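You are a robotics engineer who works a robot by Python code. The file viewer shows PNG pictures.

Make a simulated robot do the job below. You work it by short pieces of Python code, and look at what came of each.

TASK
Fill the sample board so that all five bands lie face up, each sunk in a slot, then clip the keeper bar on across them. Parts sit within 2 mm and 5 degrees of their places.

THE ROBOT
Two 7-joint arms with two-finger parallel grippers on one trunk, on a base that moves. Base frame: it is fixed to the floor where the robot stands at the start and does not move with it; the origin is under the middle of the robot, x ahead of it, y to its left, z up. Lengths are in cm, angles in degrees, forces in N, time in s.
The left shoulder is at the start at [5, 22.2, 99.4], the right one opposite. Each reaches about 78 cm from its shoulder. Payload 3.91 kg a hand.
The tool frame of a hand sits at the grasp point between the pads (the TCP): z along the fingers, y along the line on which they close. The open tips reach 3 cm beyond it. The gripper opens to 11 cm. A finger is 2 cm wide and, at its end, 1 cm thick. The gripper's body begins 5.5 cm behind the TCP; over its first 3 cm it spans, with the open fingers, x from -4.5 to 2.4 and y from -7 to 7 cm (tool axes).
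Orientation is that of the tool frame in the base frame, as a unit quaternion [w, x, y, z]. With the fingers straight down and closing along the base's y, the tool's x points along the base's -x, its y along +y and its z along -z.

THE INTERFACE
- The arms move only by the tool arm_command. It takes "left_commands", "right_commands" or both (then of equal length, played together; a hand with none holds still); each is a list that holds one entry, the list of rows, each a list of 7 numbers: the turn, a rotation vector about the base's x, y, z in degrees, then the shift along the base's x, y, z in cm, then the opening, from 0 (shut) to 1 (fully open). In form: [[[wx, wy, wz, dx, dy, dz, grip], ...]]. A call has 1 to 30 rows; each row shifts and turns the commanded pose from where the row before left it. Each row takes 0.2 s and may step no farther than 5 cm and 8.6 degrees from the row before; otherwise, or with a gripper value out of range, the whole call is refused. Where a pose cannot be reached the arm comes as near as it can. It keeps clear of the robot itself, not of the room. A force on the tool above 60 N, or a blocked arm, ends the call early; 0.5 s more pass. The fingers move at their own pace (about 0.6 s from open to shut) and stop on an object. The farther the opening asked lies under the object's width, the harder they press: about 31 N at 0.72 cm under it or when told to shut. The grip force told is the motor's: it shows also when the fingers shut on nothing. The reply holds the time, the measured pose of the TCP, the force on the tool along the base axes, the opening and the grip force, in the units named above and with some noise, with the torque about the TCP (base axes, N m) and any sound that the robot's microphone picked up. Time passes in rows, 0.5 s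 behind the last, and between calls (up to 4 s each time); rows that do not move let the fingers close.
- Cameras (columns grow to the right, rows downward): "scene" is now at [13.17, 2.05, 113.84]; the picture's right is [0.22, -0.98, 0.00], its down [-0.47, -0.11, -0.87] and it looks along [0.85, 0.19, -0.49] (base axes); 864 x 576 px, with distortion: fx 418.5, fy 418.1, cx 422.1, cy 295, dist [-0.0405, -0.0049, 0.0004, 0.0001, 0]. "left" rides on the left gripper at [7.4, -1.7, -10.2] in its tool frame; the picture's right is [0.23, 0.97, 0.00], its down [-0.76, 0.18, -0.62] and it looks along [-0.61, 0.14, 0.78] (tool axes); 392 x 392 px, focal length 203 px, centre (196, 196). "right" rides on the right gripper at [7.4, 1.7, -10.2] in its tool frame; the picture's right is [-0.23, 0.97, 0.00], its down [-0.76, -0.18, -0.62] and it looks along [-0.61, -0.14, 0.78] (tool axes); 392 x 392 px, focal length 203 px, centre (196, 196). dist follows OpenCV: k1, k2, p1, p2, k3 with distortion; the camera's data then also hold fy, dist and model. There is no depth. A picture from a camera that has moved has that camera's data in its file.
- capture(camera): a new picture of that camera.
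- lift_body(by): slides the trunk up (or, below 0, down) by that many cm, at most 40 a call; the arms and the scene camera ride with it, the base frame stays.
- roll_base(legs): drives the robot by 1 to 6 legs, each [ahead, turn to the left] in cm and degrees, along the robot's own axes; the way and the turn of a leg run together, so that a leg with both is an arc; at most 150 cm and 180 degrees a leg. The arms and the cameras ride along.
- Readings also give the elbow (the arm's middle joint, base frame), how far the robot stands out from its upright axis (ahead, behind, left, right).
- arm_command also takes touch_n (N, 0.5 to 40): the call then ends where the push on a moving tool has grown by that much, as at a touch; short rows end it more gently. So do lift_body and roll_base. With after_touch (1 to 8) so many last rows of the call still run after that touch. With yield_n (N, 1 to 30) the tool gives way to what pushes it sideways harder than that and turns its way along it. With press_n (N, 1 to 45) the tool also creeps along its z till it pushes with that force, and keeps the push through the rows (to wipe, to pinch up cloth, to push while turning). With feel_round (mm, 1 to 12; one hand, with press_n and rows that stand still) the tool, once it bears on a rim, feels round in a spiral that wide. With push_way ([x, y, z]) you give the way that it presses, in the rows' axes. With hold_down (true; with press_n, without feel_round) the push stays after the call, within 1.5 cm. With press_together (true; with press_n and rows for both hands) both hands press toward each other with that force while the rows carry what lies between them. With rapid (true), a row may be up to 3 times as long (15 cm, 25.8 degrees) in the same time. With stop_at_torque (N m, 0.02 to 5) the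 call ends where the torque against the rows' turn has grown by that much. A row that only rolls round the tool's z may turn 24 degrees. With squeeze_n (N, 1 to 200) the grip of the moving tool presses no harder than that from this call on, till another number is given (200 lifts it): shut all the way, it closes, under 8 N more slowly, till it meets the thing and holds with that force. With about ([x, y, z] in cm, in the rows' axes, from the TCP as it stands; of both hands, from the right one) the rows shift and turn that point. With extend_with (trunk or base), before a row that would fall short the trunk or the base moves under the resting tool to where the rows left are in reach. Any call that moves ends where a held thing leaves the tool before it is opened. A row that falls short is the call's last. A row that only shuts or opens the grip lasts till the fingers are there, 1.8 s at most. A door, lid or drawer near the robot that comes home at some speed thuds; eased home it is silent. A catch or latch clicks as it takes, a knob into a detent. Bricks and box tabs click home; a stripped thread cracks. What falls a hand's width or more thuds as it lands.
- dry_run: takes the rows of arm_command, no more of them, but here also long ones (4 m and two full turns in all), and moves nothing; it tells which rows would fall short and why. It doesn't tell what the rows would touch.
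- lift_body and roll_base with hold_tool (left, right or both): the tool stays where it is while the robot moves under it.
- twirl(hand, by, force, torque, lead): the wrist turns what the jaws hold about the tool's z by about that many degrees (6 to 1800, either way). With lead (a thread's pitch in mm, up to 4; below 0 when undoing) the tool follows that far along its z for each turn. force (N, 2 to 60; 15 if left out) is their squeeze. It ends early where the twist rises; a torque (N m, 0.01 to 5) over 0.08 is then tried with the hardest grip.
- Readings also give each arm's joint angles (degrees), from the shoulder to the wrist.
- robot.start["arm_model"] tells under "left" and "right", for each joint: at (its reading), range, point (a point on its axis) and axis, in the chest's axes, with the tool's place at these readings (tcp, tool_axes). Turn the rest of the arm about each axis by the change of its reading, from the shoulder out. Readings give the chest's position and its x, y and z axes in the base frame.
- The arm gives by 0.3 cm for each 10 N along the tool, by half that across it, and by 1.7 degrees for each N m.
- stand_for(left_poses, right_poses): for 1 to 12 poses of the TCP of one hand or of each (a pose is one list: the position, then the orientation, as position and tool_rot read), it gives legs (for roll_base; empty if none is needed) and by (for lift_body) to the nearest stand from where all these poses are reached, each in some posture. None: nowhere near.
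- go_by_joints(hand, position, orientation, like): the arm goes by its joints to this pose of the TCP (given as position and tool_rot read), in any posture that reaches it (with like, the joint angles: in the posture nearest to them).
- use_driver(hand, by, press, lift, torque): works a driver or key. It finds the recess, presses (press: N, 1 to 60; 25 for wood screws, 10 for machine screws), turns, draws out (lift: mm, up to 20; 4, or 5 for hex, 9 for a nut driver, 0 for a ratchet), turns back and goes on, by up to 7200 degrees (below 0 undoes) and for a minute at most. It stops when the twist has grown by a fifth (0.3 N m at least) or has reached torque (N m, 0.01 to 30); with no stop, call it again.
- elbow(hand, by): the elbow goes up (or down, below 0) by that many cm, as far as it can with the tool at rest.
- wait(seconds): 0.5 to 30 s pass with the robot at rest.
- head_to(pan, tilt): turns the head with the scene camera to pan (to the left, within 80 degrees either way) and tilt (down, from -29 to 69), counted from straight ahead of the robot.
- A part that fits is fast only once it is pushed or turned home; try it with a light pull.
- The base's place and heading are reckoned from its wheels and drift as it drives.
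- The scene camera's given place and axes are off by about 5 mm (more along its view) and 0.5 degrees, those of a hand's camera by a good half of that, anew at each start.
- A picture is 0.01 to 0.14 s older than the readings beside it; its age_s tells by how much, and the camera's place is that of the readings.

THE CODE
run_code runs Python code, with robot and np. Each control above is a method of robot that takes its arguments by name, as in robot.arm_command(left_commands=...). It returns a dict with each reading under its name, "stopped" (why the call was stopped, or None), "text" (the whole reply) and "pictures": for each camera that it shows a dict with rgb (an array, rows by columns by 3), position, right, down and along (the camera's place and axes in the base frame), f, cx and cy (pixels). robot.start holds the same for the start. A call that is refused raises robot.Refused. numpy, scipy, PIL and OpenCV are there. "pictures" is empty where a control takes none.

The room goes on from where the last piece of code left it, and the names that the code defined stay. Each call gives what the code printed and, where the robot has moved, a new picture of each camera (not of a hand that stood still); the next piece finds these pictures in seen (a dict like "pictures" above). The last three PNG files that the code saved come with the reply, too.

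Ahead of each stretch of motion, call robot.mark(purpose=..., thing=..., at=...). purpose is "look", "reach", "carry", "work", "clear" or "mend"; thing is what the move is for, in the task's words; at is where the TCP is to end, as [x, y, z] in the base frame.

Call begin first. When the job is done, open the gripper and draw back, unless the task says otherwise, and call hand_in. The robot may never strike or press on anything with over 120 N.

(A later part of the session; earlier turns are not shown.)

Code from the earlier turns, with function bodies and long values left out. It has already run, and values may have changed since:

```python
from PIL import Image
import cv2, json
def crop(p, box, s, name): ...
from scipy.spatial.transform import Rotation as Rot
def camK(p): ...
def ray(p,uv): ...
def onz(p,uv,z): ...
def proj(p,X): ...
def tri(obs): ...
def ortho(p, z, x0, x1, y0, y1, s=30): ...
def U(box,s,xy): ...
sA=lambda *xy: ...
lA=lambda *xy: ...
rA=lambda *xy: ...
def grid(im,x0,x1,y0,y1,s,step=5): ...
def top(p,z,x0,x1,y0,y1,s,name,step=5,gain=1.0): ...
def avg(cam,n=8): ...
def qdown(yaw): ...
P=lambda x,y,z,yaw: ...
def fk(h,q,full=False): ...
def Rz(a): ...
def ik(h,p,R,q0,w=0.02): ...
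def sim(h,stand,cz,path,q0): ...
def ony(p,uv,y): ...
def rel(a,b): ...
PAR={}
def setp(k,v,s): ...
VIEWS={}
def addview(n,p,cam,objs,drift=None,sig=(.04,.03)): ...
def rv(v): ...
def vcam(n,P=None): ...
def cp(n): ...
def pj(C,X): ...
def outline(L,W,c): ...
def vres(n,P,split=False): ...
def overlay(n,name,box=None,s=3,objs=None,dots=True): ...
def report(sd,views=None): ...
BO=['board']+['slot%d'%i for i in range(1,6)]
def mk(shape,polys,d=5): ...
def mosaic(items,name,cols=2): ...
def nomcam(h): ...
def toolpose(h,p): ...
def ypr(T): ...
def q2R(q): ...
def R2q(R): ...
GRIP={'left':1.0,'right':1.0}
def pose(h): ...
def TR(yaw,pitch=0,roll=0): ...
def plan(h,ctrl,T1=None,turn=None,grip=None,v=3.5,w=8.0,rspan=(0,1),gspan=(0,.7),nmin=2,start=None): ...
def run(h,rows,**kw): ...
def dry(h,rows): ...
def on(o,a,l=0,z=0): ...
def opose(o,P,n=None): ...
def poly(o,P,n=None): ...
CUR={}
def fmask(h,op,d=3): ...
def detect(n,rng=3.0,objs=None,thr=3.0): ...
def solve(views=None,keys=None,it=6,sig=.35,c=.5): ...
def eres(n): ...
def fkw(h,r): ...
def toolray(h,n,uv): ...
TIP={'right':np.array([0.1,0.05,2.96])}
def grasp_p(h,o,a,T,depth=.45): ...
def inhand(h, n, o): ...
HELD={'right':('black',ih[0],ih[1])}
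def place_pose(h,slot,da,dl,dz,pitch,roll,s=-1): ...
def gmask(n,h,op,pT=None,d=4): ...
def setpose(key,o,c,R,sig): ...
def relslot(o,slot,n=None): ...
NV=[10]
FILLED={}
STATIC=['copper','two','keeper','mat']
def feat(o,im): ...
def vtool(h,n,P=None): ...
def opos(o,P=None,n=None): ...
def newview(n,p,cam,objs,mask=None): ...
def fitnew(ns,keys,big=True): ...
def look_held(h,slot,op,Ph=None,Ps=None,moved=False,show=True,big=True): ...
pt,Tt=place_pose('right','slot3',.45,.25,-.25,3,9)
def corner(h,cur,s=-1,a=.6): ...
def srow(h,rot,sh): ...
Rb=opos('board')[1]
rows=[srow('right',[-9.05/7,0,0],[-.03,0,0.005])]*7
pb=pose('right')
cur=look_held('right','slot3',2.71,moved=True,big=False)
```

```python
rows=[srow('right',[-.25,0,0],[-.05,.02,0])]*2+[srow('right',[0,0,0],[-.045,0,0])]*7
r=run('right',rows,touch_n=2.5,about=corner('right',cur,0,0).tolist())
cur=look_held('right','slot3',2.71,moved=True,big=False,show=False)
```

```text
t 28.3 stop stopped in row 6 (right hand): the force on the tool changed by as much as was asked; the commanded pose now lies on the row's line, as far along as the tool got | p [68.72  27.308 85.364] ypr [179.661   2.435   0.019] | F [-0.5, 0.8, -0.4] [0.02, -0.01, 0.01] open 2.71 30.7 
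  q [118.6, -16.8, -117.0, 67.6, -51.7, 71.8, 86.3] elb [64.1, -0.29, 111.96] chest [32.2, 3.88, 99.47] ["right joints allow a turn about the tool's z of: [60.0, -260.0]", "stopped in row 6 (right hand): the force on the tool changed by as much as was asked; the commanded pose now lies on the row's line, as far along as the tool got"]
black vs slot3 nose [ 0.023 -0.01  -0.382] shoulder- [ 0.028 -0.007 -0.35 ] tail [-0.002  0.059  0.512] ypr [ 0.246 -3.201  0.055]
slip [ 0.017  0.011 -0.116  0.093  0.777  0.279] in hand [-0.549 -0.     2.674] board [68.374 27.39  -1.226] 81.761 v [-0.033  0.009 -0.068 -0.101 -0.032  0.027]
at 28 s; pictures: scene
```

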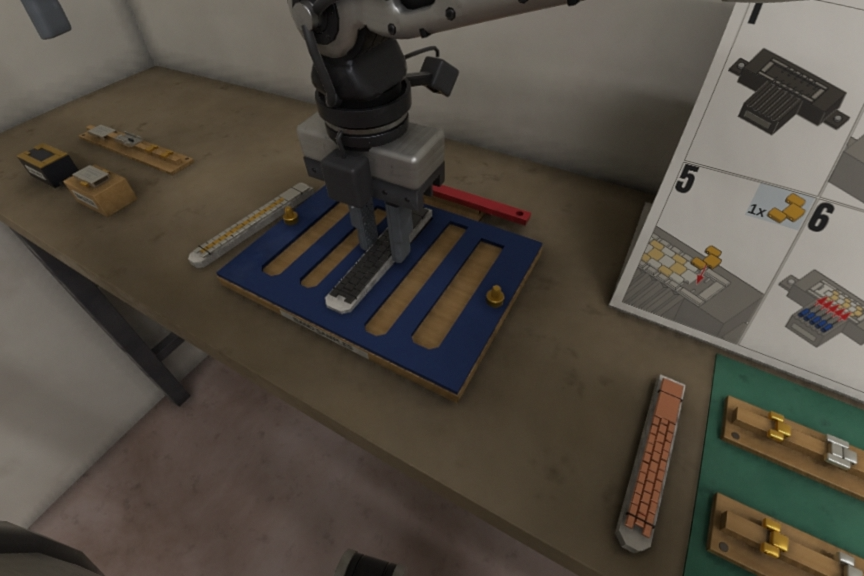

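```python
rows=[srow('right',[0,3.0/6,-.2/6],[0,0,0])]*6
r=run('right',rows,press_n=1.5,push_way=(Rb@[-1,0,0]).tolist(),about=corner('right',cur,0,0).tolist())
cur=look_held('right','slot3',2.71,moved=True,big=False)
```

```text
t 29.8 stop None | p [68.845 27.233 84.957] ypr [179.43    0.099   0.342] | F [3.2, -1.2, -1.3] [-0.01, -0.11, -0.22] open 2.71 30.8 
  q [116.8, -16.8, -116.7, 65.5, -50.6, 73.4, 84.7] elb [64.53, -0.05, 111.07] chest [32.21, 3.87, 99.47] ["right joints allow a turn about the tool's z of: [70.0, -260.0]"]
black vs slot3 nose [-0.01  -0.047 -0.105] shoulder- [-0.004 -0.044 -0.101] tail [-0.01   0.019 -0.246] ypr [ 0.233  0.505 -0.393]
slip [ 0.018  0.014 -0.168  0.033 -0.619  0.101] in hand [-0.547  0.005  2.608] board [68.375 27.386 -1.214] 81.761 v [-0.061 -0.044 -0.039 -0.172  0.026 -0.041]
at 30 s; pictures: scene, right, a.png, b.png
```

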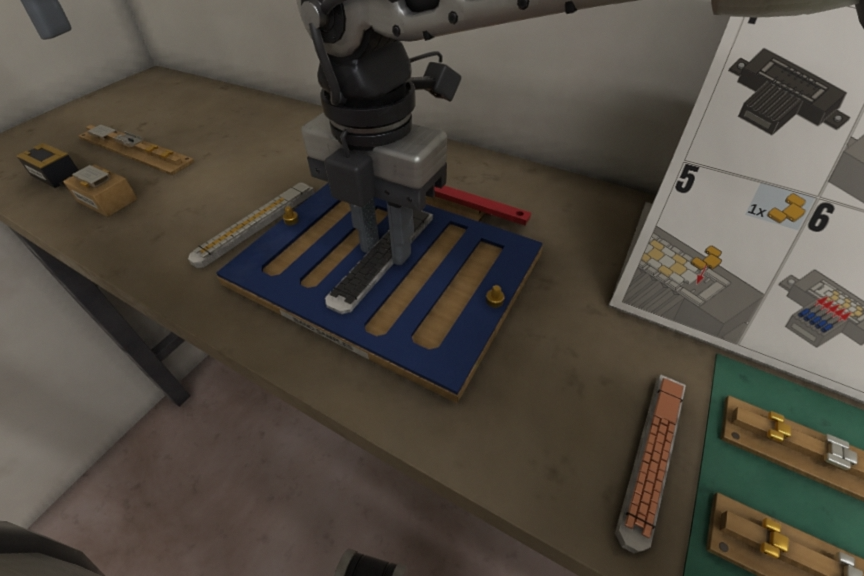

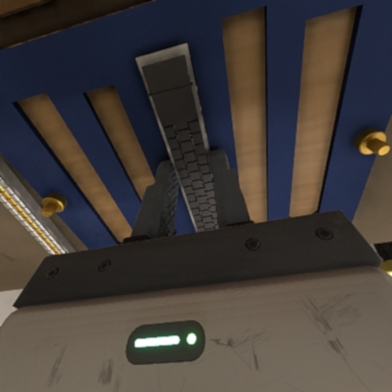

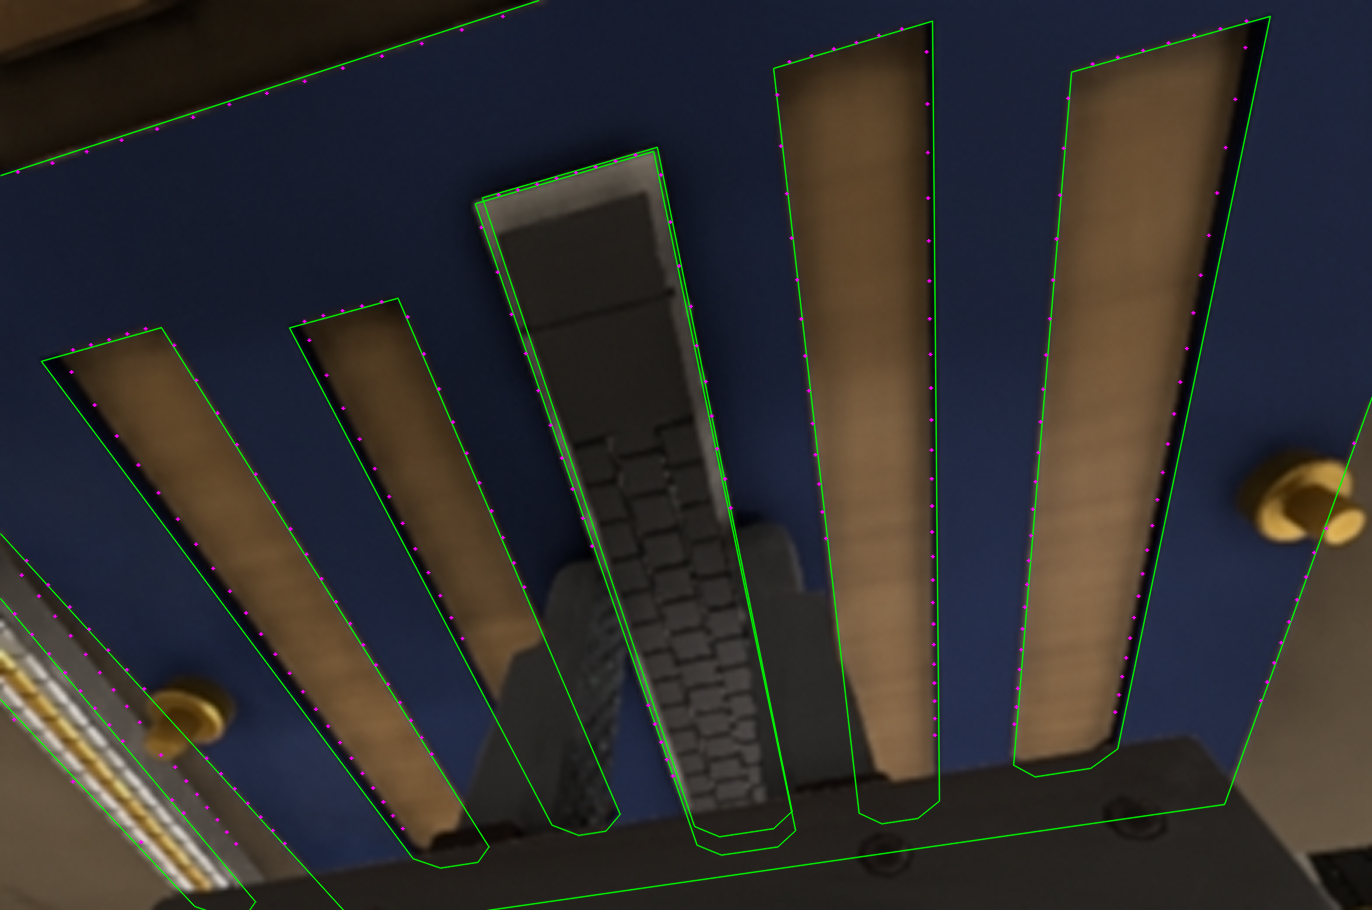

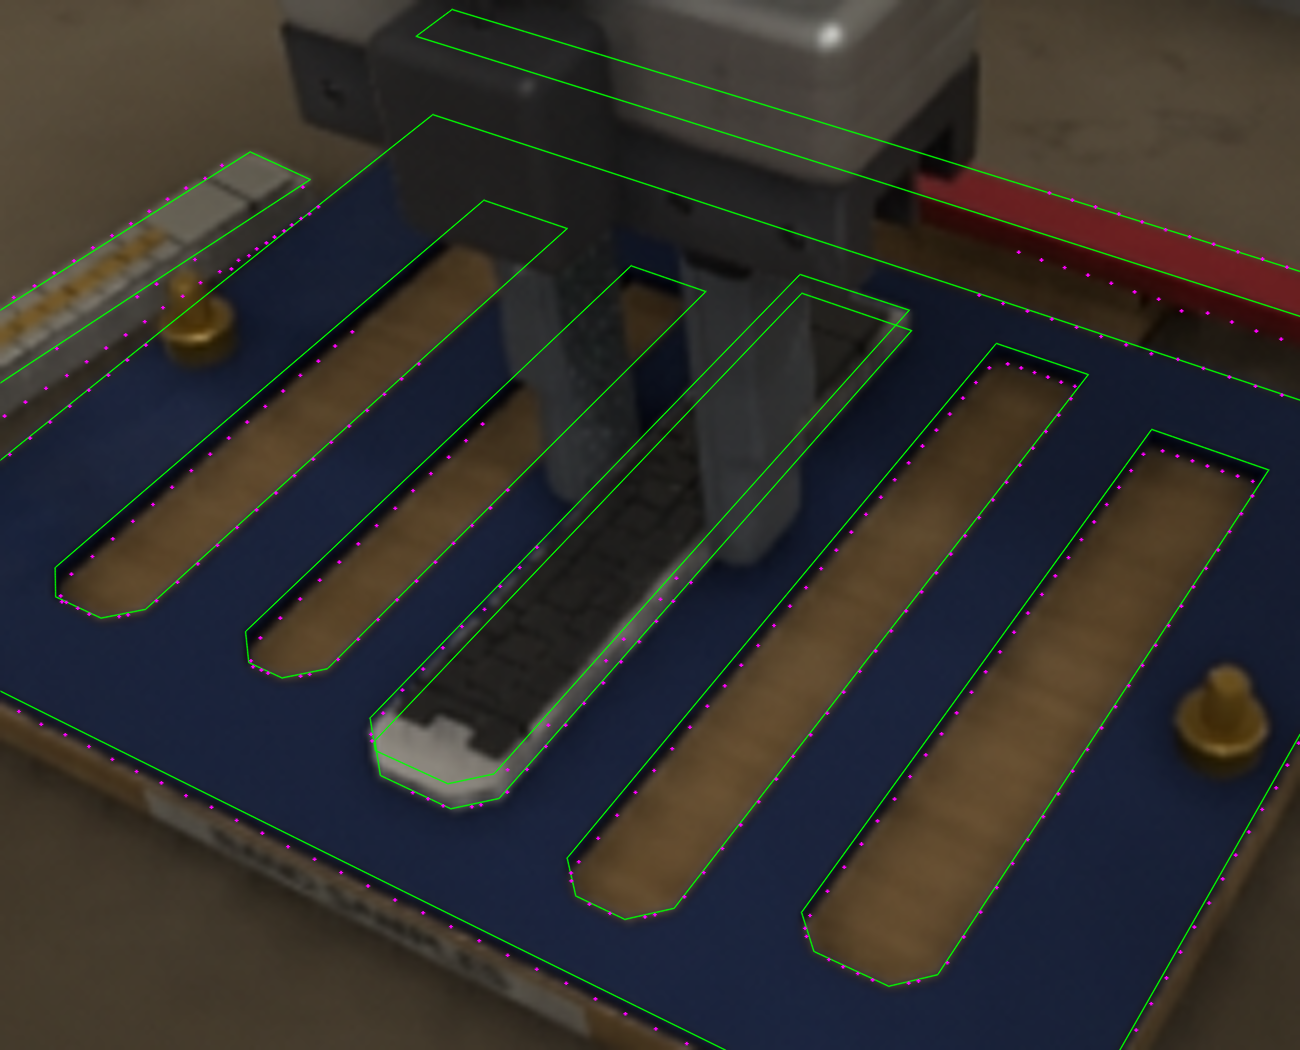

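```python
r=run('right',[srow('right',[0,.1,0],[.01,0,-.05])]*4,touch_n=3)
p0,T0=pose('right')
robot.mark(purpose='clear',thing='black band',at=(p0+[0,0,4]).tolist())
r=run('right',[[0,0,0,0,0,0,.33],[0,0,0,0,0,.3,.33],[0,0,0,0,0,1.2,.33],[0,0,0,0,-.3,1.7,.35],[0,0,0,0,-.4,.8,.38]])
Ra=avg('right',3);Sa=avg('scene',3)
def seat(o,slot):
    cb,Rb=opos('board');setpose('in_'+o,o,cb+Rb@[PAR[slot][0],PAR[slot][1],.32],Rb,[.5,.5,.5,2,2,1]);FILLED[slot]=o
    if o in STATIC: STATIC.remove(o)
def look_free(h,op,extra=(),Ph=None,Ps=None,moved=False,big=False,keys=(),scene=True):
    NV[0]+=1;k=NV[0];Ph=Ph or avg(h,3);nh,ns='H%d'%k,'S%d'%k;keys=list(keys)
    if moved: setp('mvB%d'%k,PAR[CUR['board']],[1,1,.001,2,.001,.001]);CUR['board']='mvB%d'%k;keys.append(CUR['board'])
    objs=[x for x in BO if x not in FILLED]+list(extra)+[x for x in STATIC if x not in extra]
    newview(nh,Ph,h,objs,fmask(h,op));N=[nh]
    if scene: newview(ns,Ps or avg('scene',3),'scene',objs);VIEWS[ns]['mask']=gmask(ns,h,op);N.append(ns)
    for n in N: VIEWS[n]['occ']=list(FILLED.values());VIEWS[n]['sunk']=list(FILLED.values())
    fitnew(N,keys,big);return nh,ns
seat('black','slot3');nh,ns=look_free('right',r['right_opening'],['black'],Ra,Sa,moved=True,keys=['in_black'])
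relslot('black','slot3');print(PAR[CUR['board']])
overlay(ns,'a.png',(260,170,500,370),5,dots=False)
c1=cp('S1');top(c1,80.8,66,96,-62,-28,40,'b.png',gain=1.2,step=2)
```

```text
t 30.8 stop stopped in row 3 (right hand): the force on the tool changed by as much as was asked; the commanded pose now lies on the row's line, as far along as the tool got | p [69.038 27.256 84.896] ypr [179.306  -0.298   0.077] | F [3.2, 1.1, -0.1] [0.02, 0.0, -0.12] open 2.71 30.9 
  q [116.6, -16.4, -116.6, 65.7, -50.4, 73.2, 84.6] elb [64.92, -0.48, 111.03] chest [32.22, 3.88, 99.47] ["right joints allow a turn about the tool's z of: [70.0, -260.0]", "stopped in row 3 (right hand): the force on the tool changed by as much as was asked; the commanded pose now lies on the row's line, as far along as the tool got"]
t 32.6 stop None | p [68.967 26.68  89.175] ypr [179.788  -0.954   0.325] | F [0.6, 0.0, -0.1] [-0.03, 0.0, 0.01] open 4.25 0.0 
  q [120.2, -14.6, -113.6, 65.2, -48.5, 78.0, 83.1] elb [64.45, -1.27, 112.91] chest [32.19, 3.88, 99.47] ["right joints allow a turn about the tool's z of: [90.0, -260.0]"]
black vs slot3 nose [ 0.007 -0.029 -0.381] shoulder- [ 0.009 -0.029 -0.38 ] tail [ 0.007 -0.011 -0.279] ypr [ 0.067 -0.367  0.105]
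[68.368 27.385  0.    -1.202  0.     0.   ]
at 33 s; pictures: scene, right, a.png, b.png
```

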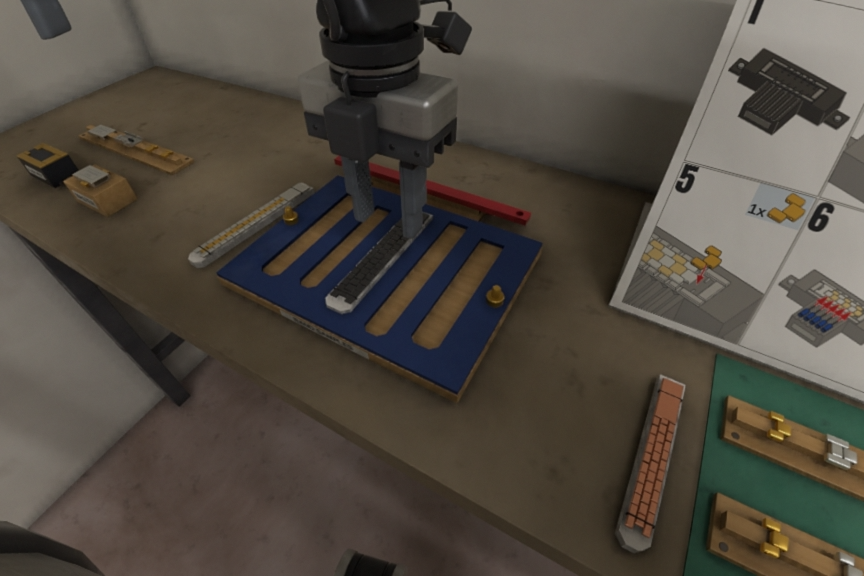

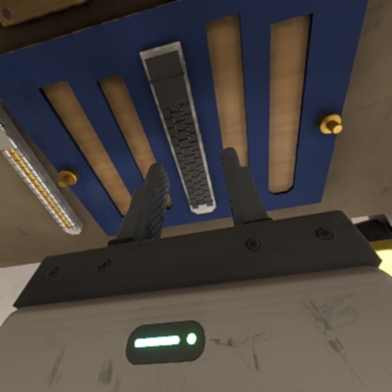

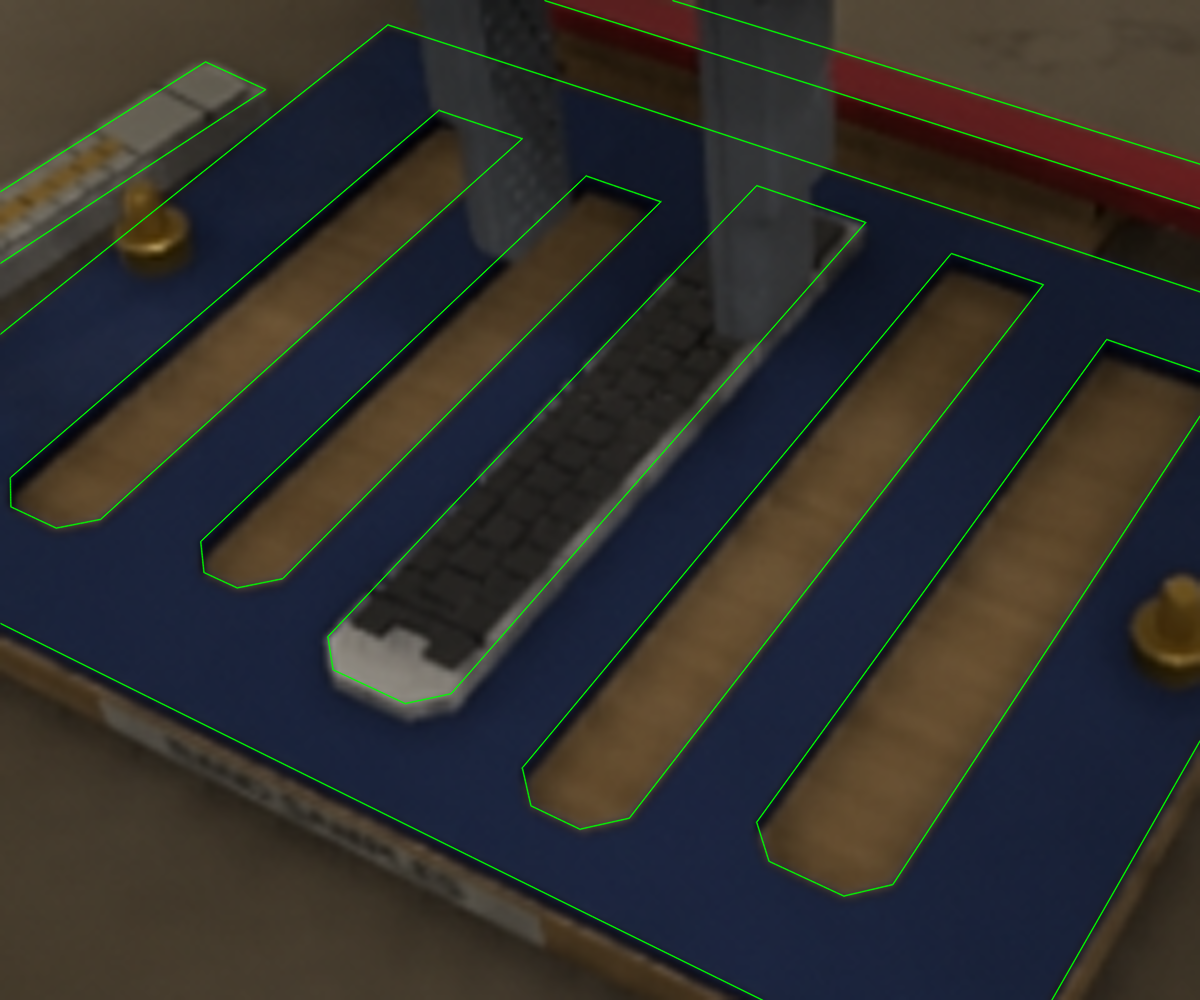

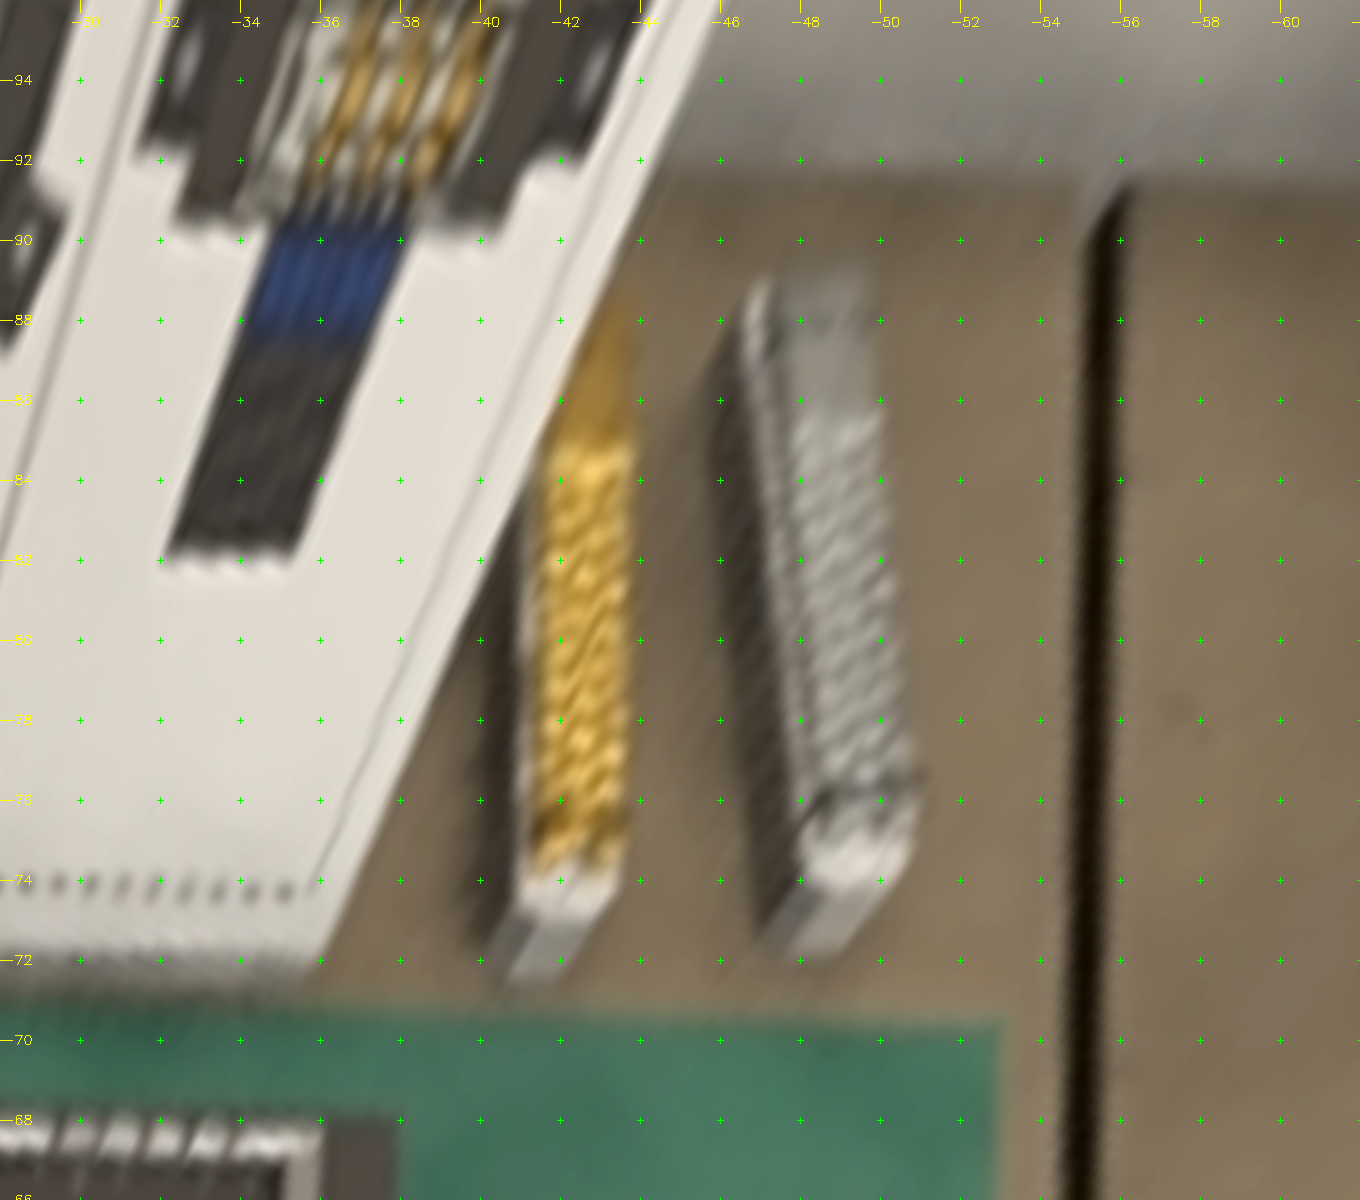

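```python
def toolplane(n,pT,uv,ax,val):
    c,v=ray(cp(n),uv);p,T=pT;c=T.T@(c-p);v=v@T;return c+v*((val-c[ax])/v[:,ax])[:,None]
def toolview(n,pT,ax,val,r1,r2,s=30):
    # picture of a plane of the tool frame: columns = other horizontal axis, rows = tool z
    p,T=pT;a=np.arange(r1[0],r1[1],1/s);z=np.arange(r2[0],r2[1],1/s);A,Z=np.meshgrid(a,z)
    X=np.zeros(A.shape+(3,));X[...,ax]=val;X[...,1-ax]=A;X[...,2]=Z
    uv=pj(vcam(n),X.reshape(-1,3)@T.T+p).reshape(A.shape+(2,)).astype(np.float32)
    im=np.clip(cv2.remap(VIEWS[n]['p']['rgb'],uv[...,0],uv[...,1],cv2.INTER_LINEAR)*1.6,0,255).astype(np.uint8)
    for i in range(int(r1[0]),int(r1[1])):
        cv2.putText(im,str(i),(int((i-r1[0])*s)-6,12),0,.35,(255,255,0),1)
        for j in range(int(r2[0]),int(r2[1])):
            cv2.circle(im,(int((i-r1[0])*s),int((j-r2[0])*s)),1,(0,255,0),-1);cv2.putText(im,str(j),(0,int((j-r2[0])*s)+4),0,.35,(255,255,0),1)
    return im
A=toolview('S0',vtool('right','R0'),0,2.4,(-10,10),(-26,4));B=toolview(ns,vtool('right',nh),0,-2.4,(-10,10),(-26,4))
Image.fromarray(np.hstack([A,B])).save('a.png')
A=toolview(ns,vtool('right',nh),1,3,(-8,14),(-26,4));B=toolview('S7',vtool('right','R7'),0,2.4,(-10,10),(-26,4))
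Image.fromarray(np.hstack([A,B])).save('b.png')
print('wall',onz(cp('S1'),[(450,57),(485,52),(520,48)],80.0))
print('card',onz(cp('S1'),[(449,104)],80.5),onz(cp('S4'),[(519,271)],80.5),onz(cp('S0'),[(773,321)],80.5))
```

```text
wall [[ 93.716 -47.291  80.   ]
 [ 93.156 -55.312  80.   ]
 [ 92.114 -63.418  80.   ]]
card [[ 72.599 -36.251  80.5  ]] [[ 72.944 -36.61   80.5  ]] [[ 73.137 -36.675  80.5  ]]
at 33 s; pictures: a.png, b.png
```

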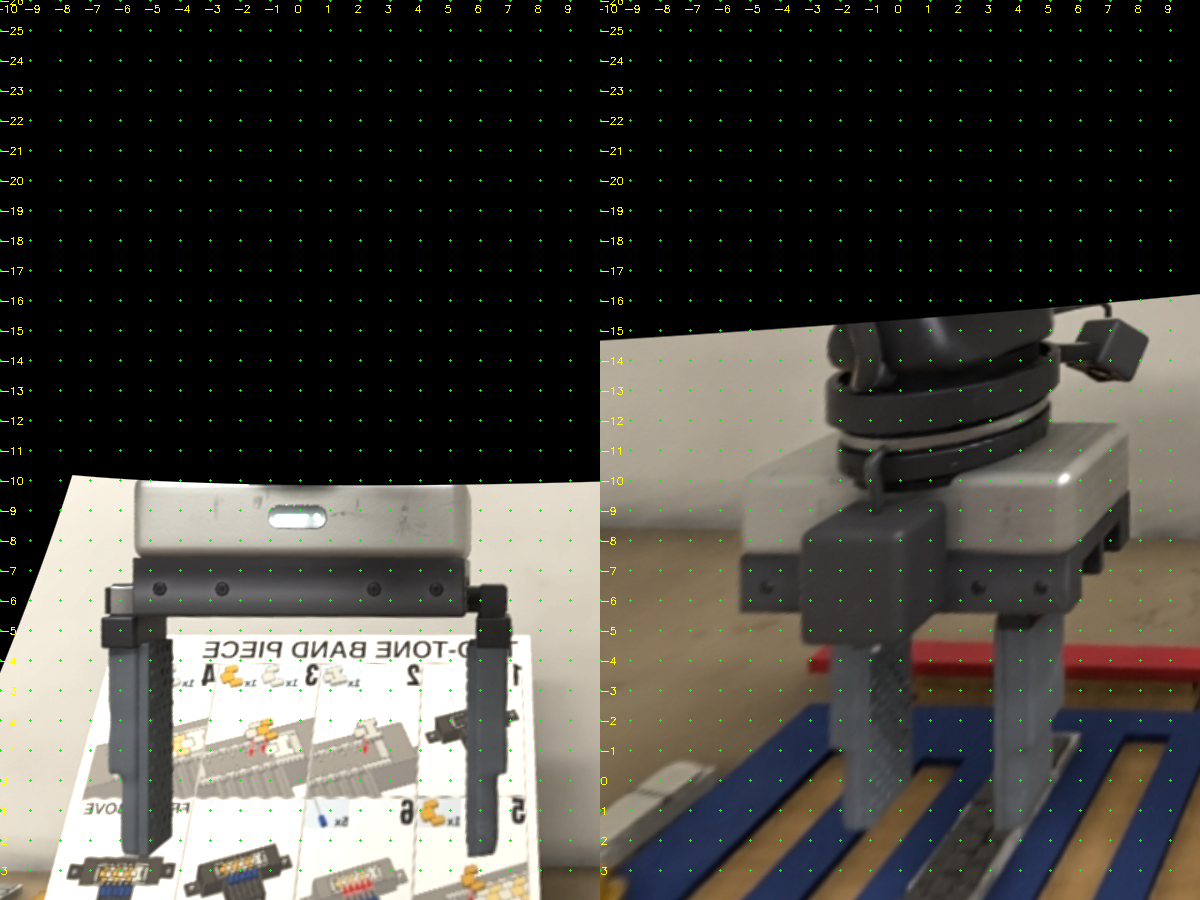

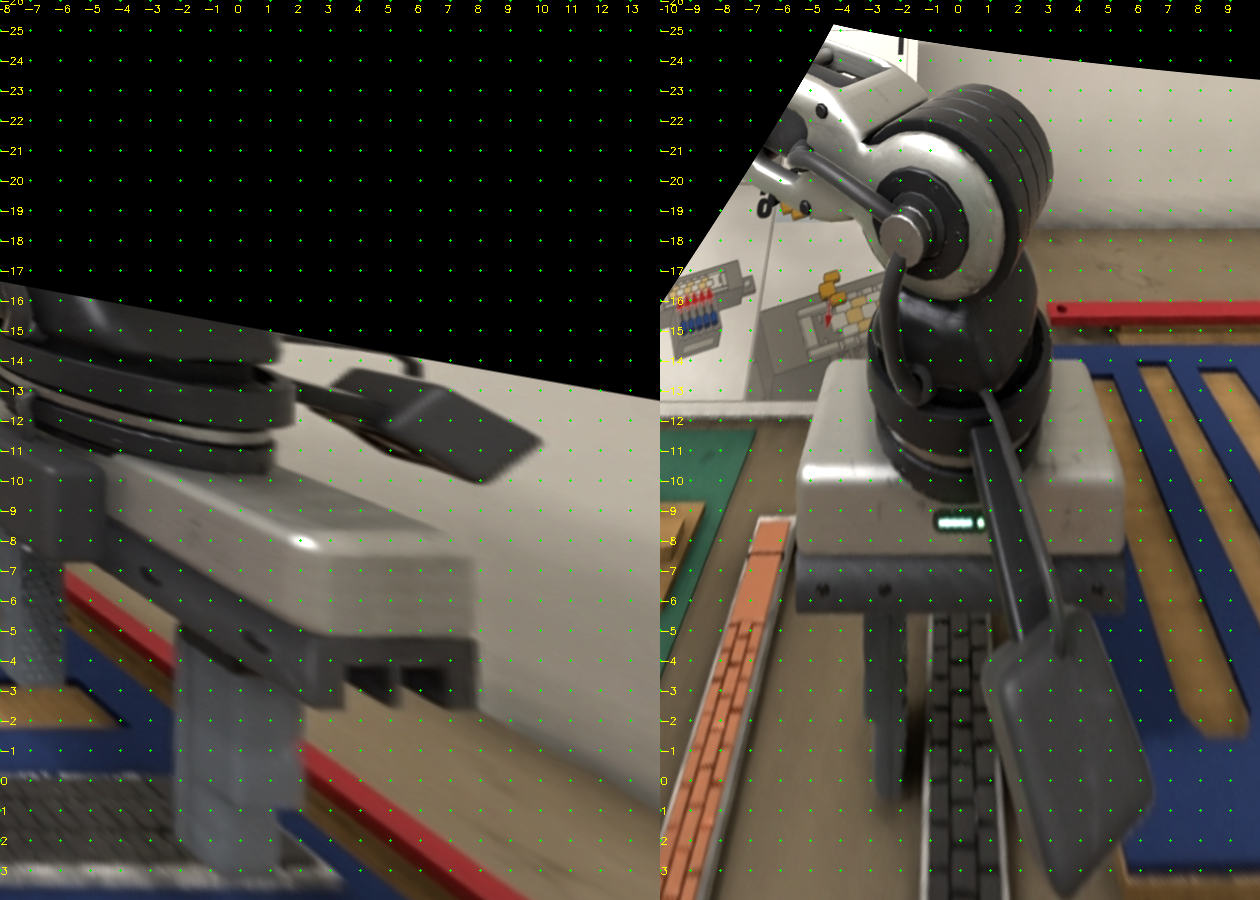

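```python
print('wall',onz(cp('S5'),[(330,110),(560,172),(640,192)],80.0))
setp('silver',[81.3,-48.8,80.8,6,15,2.6,.8,.6],[5,5,.15,10,.5,.3,.02,.02]);setp('gold',[80.5,-42.4,80.8,-1.7,15,2.4,.8,.6],[5,5,.15,10,.5,.3,.02,.02])
Tg=TR(186);g=grasp_p('right','silver',-2.3,Tg,.35)
p0,_=pose('right')
rows=plan('right',[[67,20,92.5],[65,-10,93],[66,-44,93],g+[-2,-1,9],g+[0,0,5.5]],Tg,grip=.40,v=4.6)
print(len(rows));dry('right',rows)
```

```text
wall [[96.129 55.411 80.   ]
 [94.999 16.305 80.   ]
 [95.31   6.    80.   ]]
21
every row is in reach
at 33 s; pictures: scene
```

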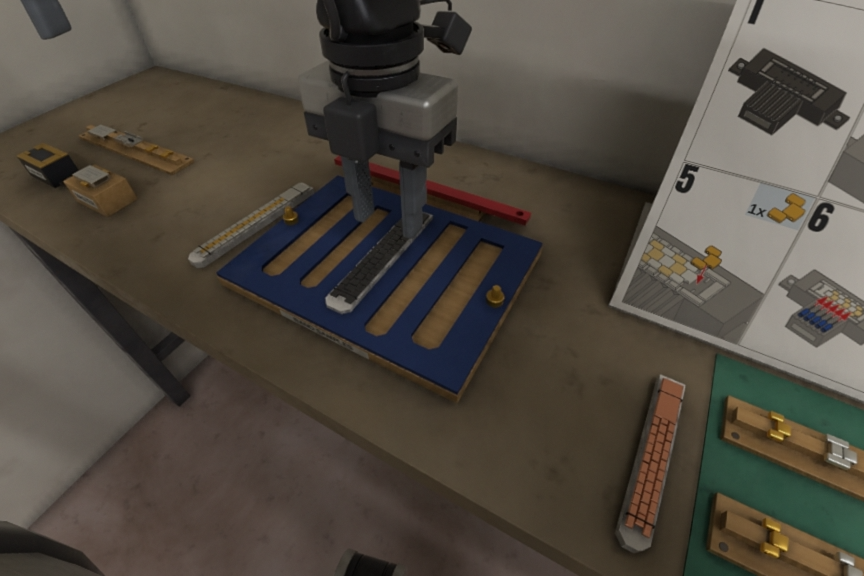

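```python
robot.mark(purpose='reach',thing='silver band',at=g.tolist())
r=run('right',rows)
Rb_=avg('right',4);Sb=avg('scene',4)
```

```text
t 38.0 stop None | p [ 78.551 -49.196  88.867] ypr [-174.224    0.056   -0.148] | F [0.0, -0.3, 0.0] [0.02, 0.02, 0.0] open 4.25 0.0 
  q [52.9, 91.6, -37.2, 72.4, -93.8, 105.2, -10.7] elb [51.01, -44.87, 100.58] chest [32.19, 3.88, 99.47] ["right joints allow a turn about the tool's z of: [180.0, -160.0]"]
at 38 s; pictures: scene, right
```

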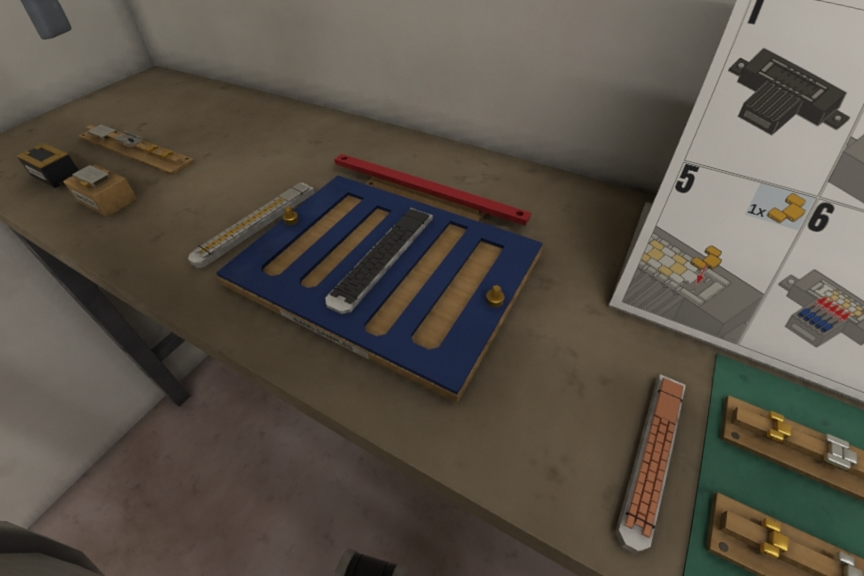

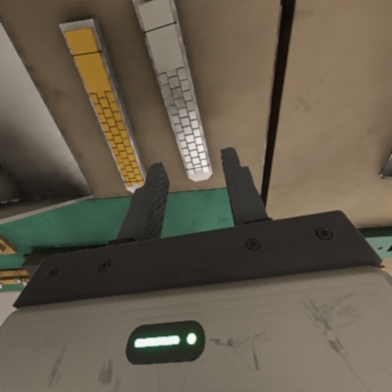

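```python
zt=PAR['black'][2]
setp('silver',[81.3,-48.8,zt,6,15,2.6,.8,.6],[5,5,.02,10,.02,.3,.02,.02]);setp('gold',[80.5,-42.4,zt,-1.7,15,2.4,.8,.6],[5,5,.02,10,.3,.3,.02,.02])
newview('Rb',Rb_,'right',['silver','gold','mat'],fmask('right',4.25))
top(cp('Rb'),zt,66,92,-58,-32,40,'b.png',step=2)
fitnew(['Rb'],['silver','gold'],big=False)
for k in('silver','gold','v_Rb'): print(k,PAR[k])
eres('Rb');overlay('Rb','a.png',(0,0,300,230),4)
crop(Sb,(300,190,460,330),7,'c.png')
```

```text
silver [ 81.312 -48.54   80.788   5.735  15.      2.586   0.8     0.599]
gold [ 80.579 -42.002  80.788  -1.352  14.999   2.268   0.8     0.6  ]
v_Rb [ 0.033 -0.023 -0.059  0.009  0.098  0.019]
Rb {'silver': [nan, -0.01, 0.01, -0.01, -0.04, 0.01], 'gold': [-0.0, -0.01, nan, nan, nan, -0.01], 'mat': [-0.02, nan, nan, -0.08, nan, nan]}
at 38 s; pictures: b.png, a.png, c.png
```

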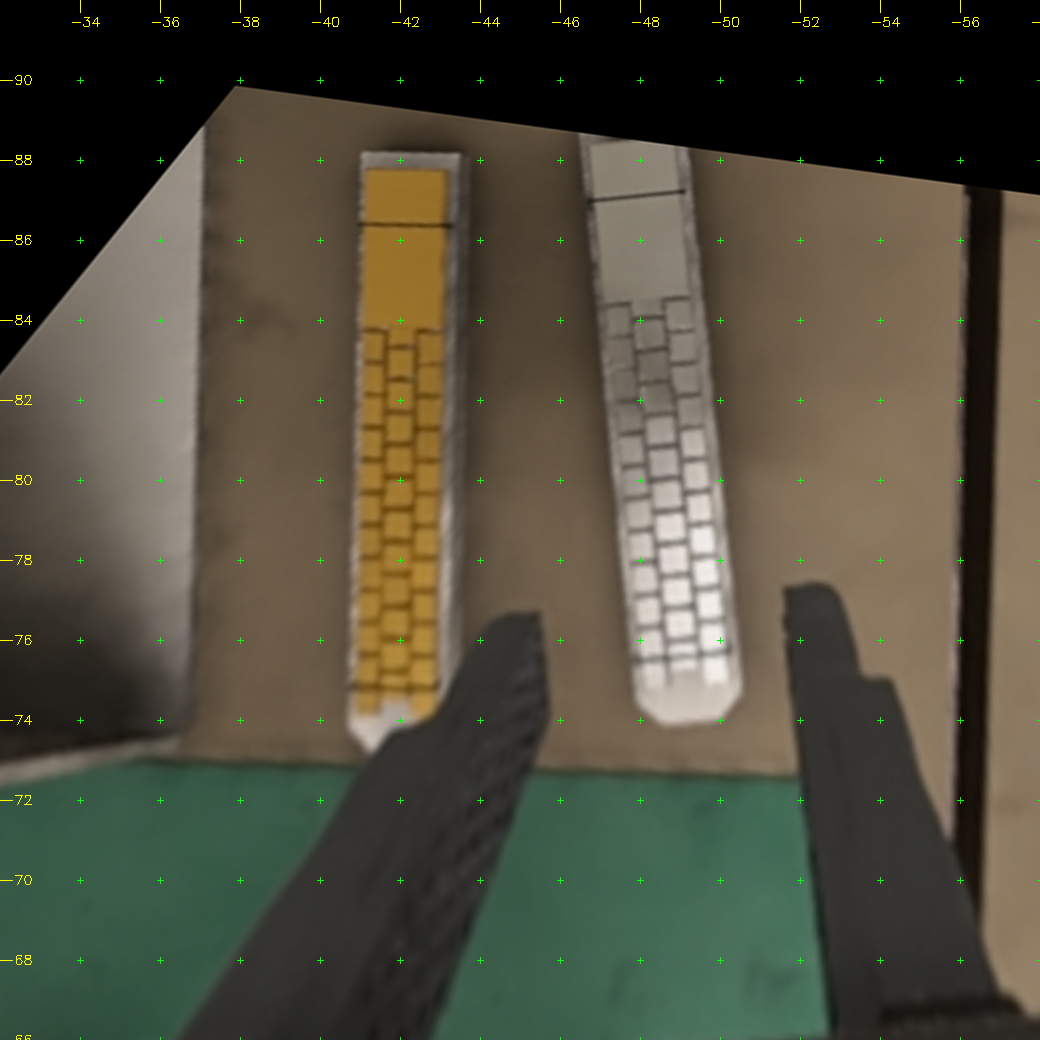

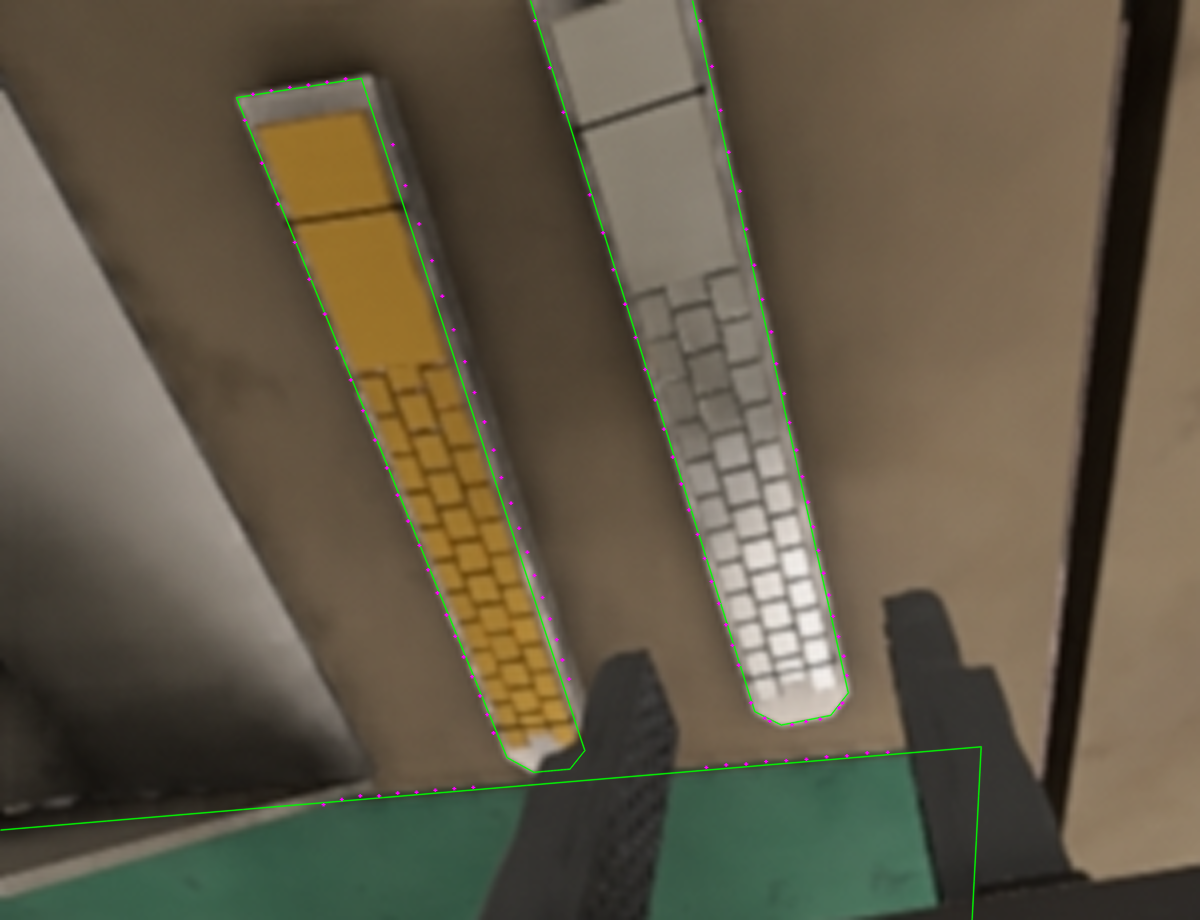

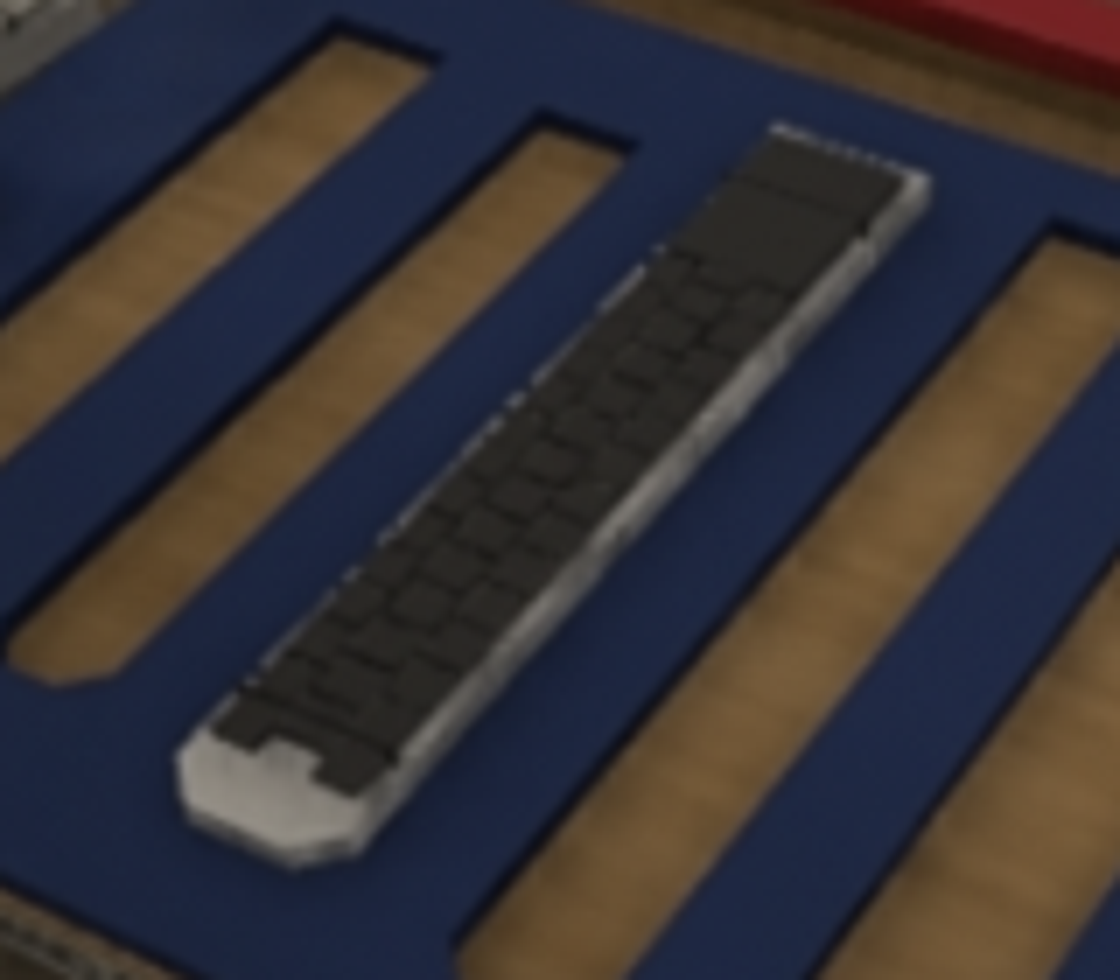

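```python
TIP['right']=np.array([0.05,0.0,3.0])
Tg=TR(180+PAR['silver'][3]);g=grasp_p('right','silver',-2.3,Tg,.36)
r=run('right',plan('right',[g+[0,0,2.5],g],Tg,grip=.32,v=1.3,gspan=(0,1),start=vtool('right','Rb')))
def at_grasp(h,o,op,objs):
    NV[0]+=1;n='H%d'%NV[0];newview(n,avg(h,3),h,objs,fmask(h,op));VIEWS[n]['occ']=list(FILLED.values());fitnew([n],[],big=False)
    ih=inhand(h,n,o);print(n,'in hand',ih[0],'yaw',np.degrees(np.arcsin(ih[1][1,0])).round(2),'tilt',np.degrees(ih[1][2,:2]),'v',PAR['v_'+n]);return n,ih
setp('gold',[80.6,-42.1,zt,-1.35,15,2.4,.8,.6],[5,5,.02,10,.03,.01,.02,.02]);detect('Rb',1.5);solve(['Rb'],['silver','gold','v_Rb'])
n,ih=at_grasp('right','silver',r['right_opening'],['silver','gold','mat'])
overlay(n,'a.png',(0,0,330,250),4);eres(n)
```

```text
t 40.1 stop None | p [ 79.361 -48.649  83.308] ypr [-174.163    0.12    -0.116] | F [0.4, 0.2, 0.6] [0.01, -0.03, 0.0] open 3.42 0.1 
  q [47.0, 92.9, -44.1, 74.5, -88.7, 93.2, -9.1] elb [50.92, -44.96, 100.42] chest [32.19, 3.88, 99.47] ["right joints allow a turn about the tool's z of: [180.0, -160.0]"]
H19 in hand [2.112 0.223 2.52 ] yaw 0.07 tilt [0.124 0.25 ] v [ 0.025  0.144  0.03  -0.053  0.141  0.122]
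H19 {'silver': [nan, -0.1, -0.05, -0.08, 0.04, -0.0], 'gold': [-0.05, -0.02, nan, nan, nan, -0.12], 'mat': [0.07, nan, nan, nan, nan, nan]}
at 40 s; pictures: scene, right, a.png
```

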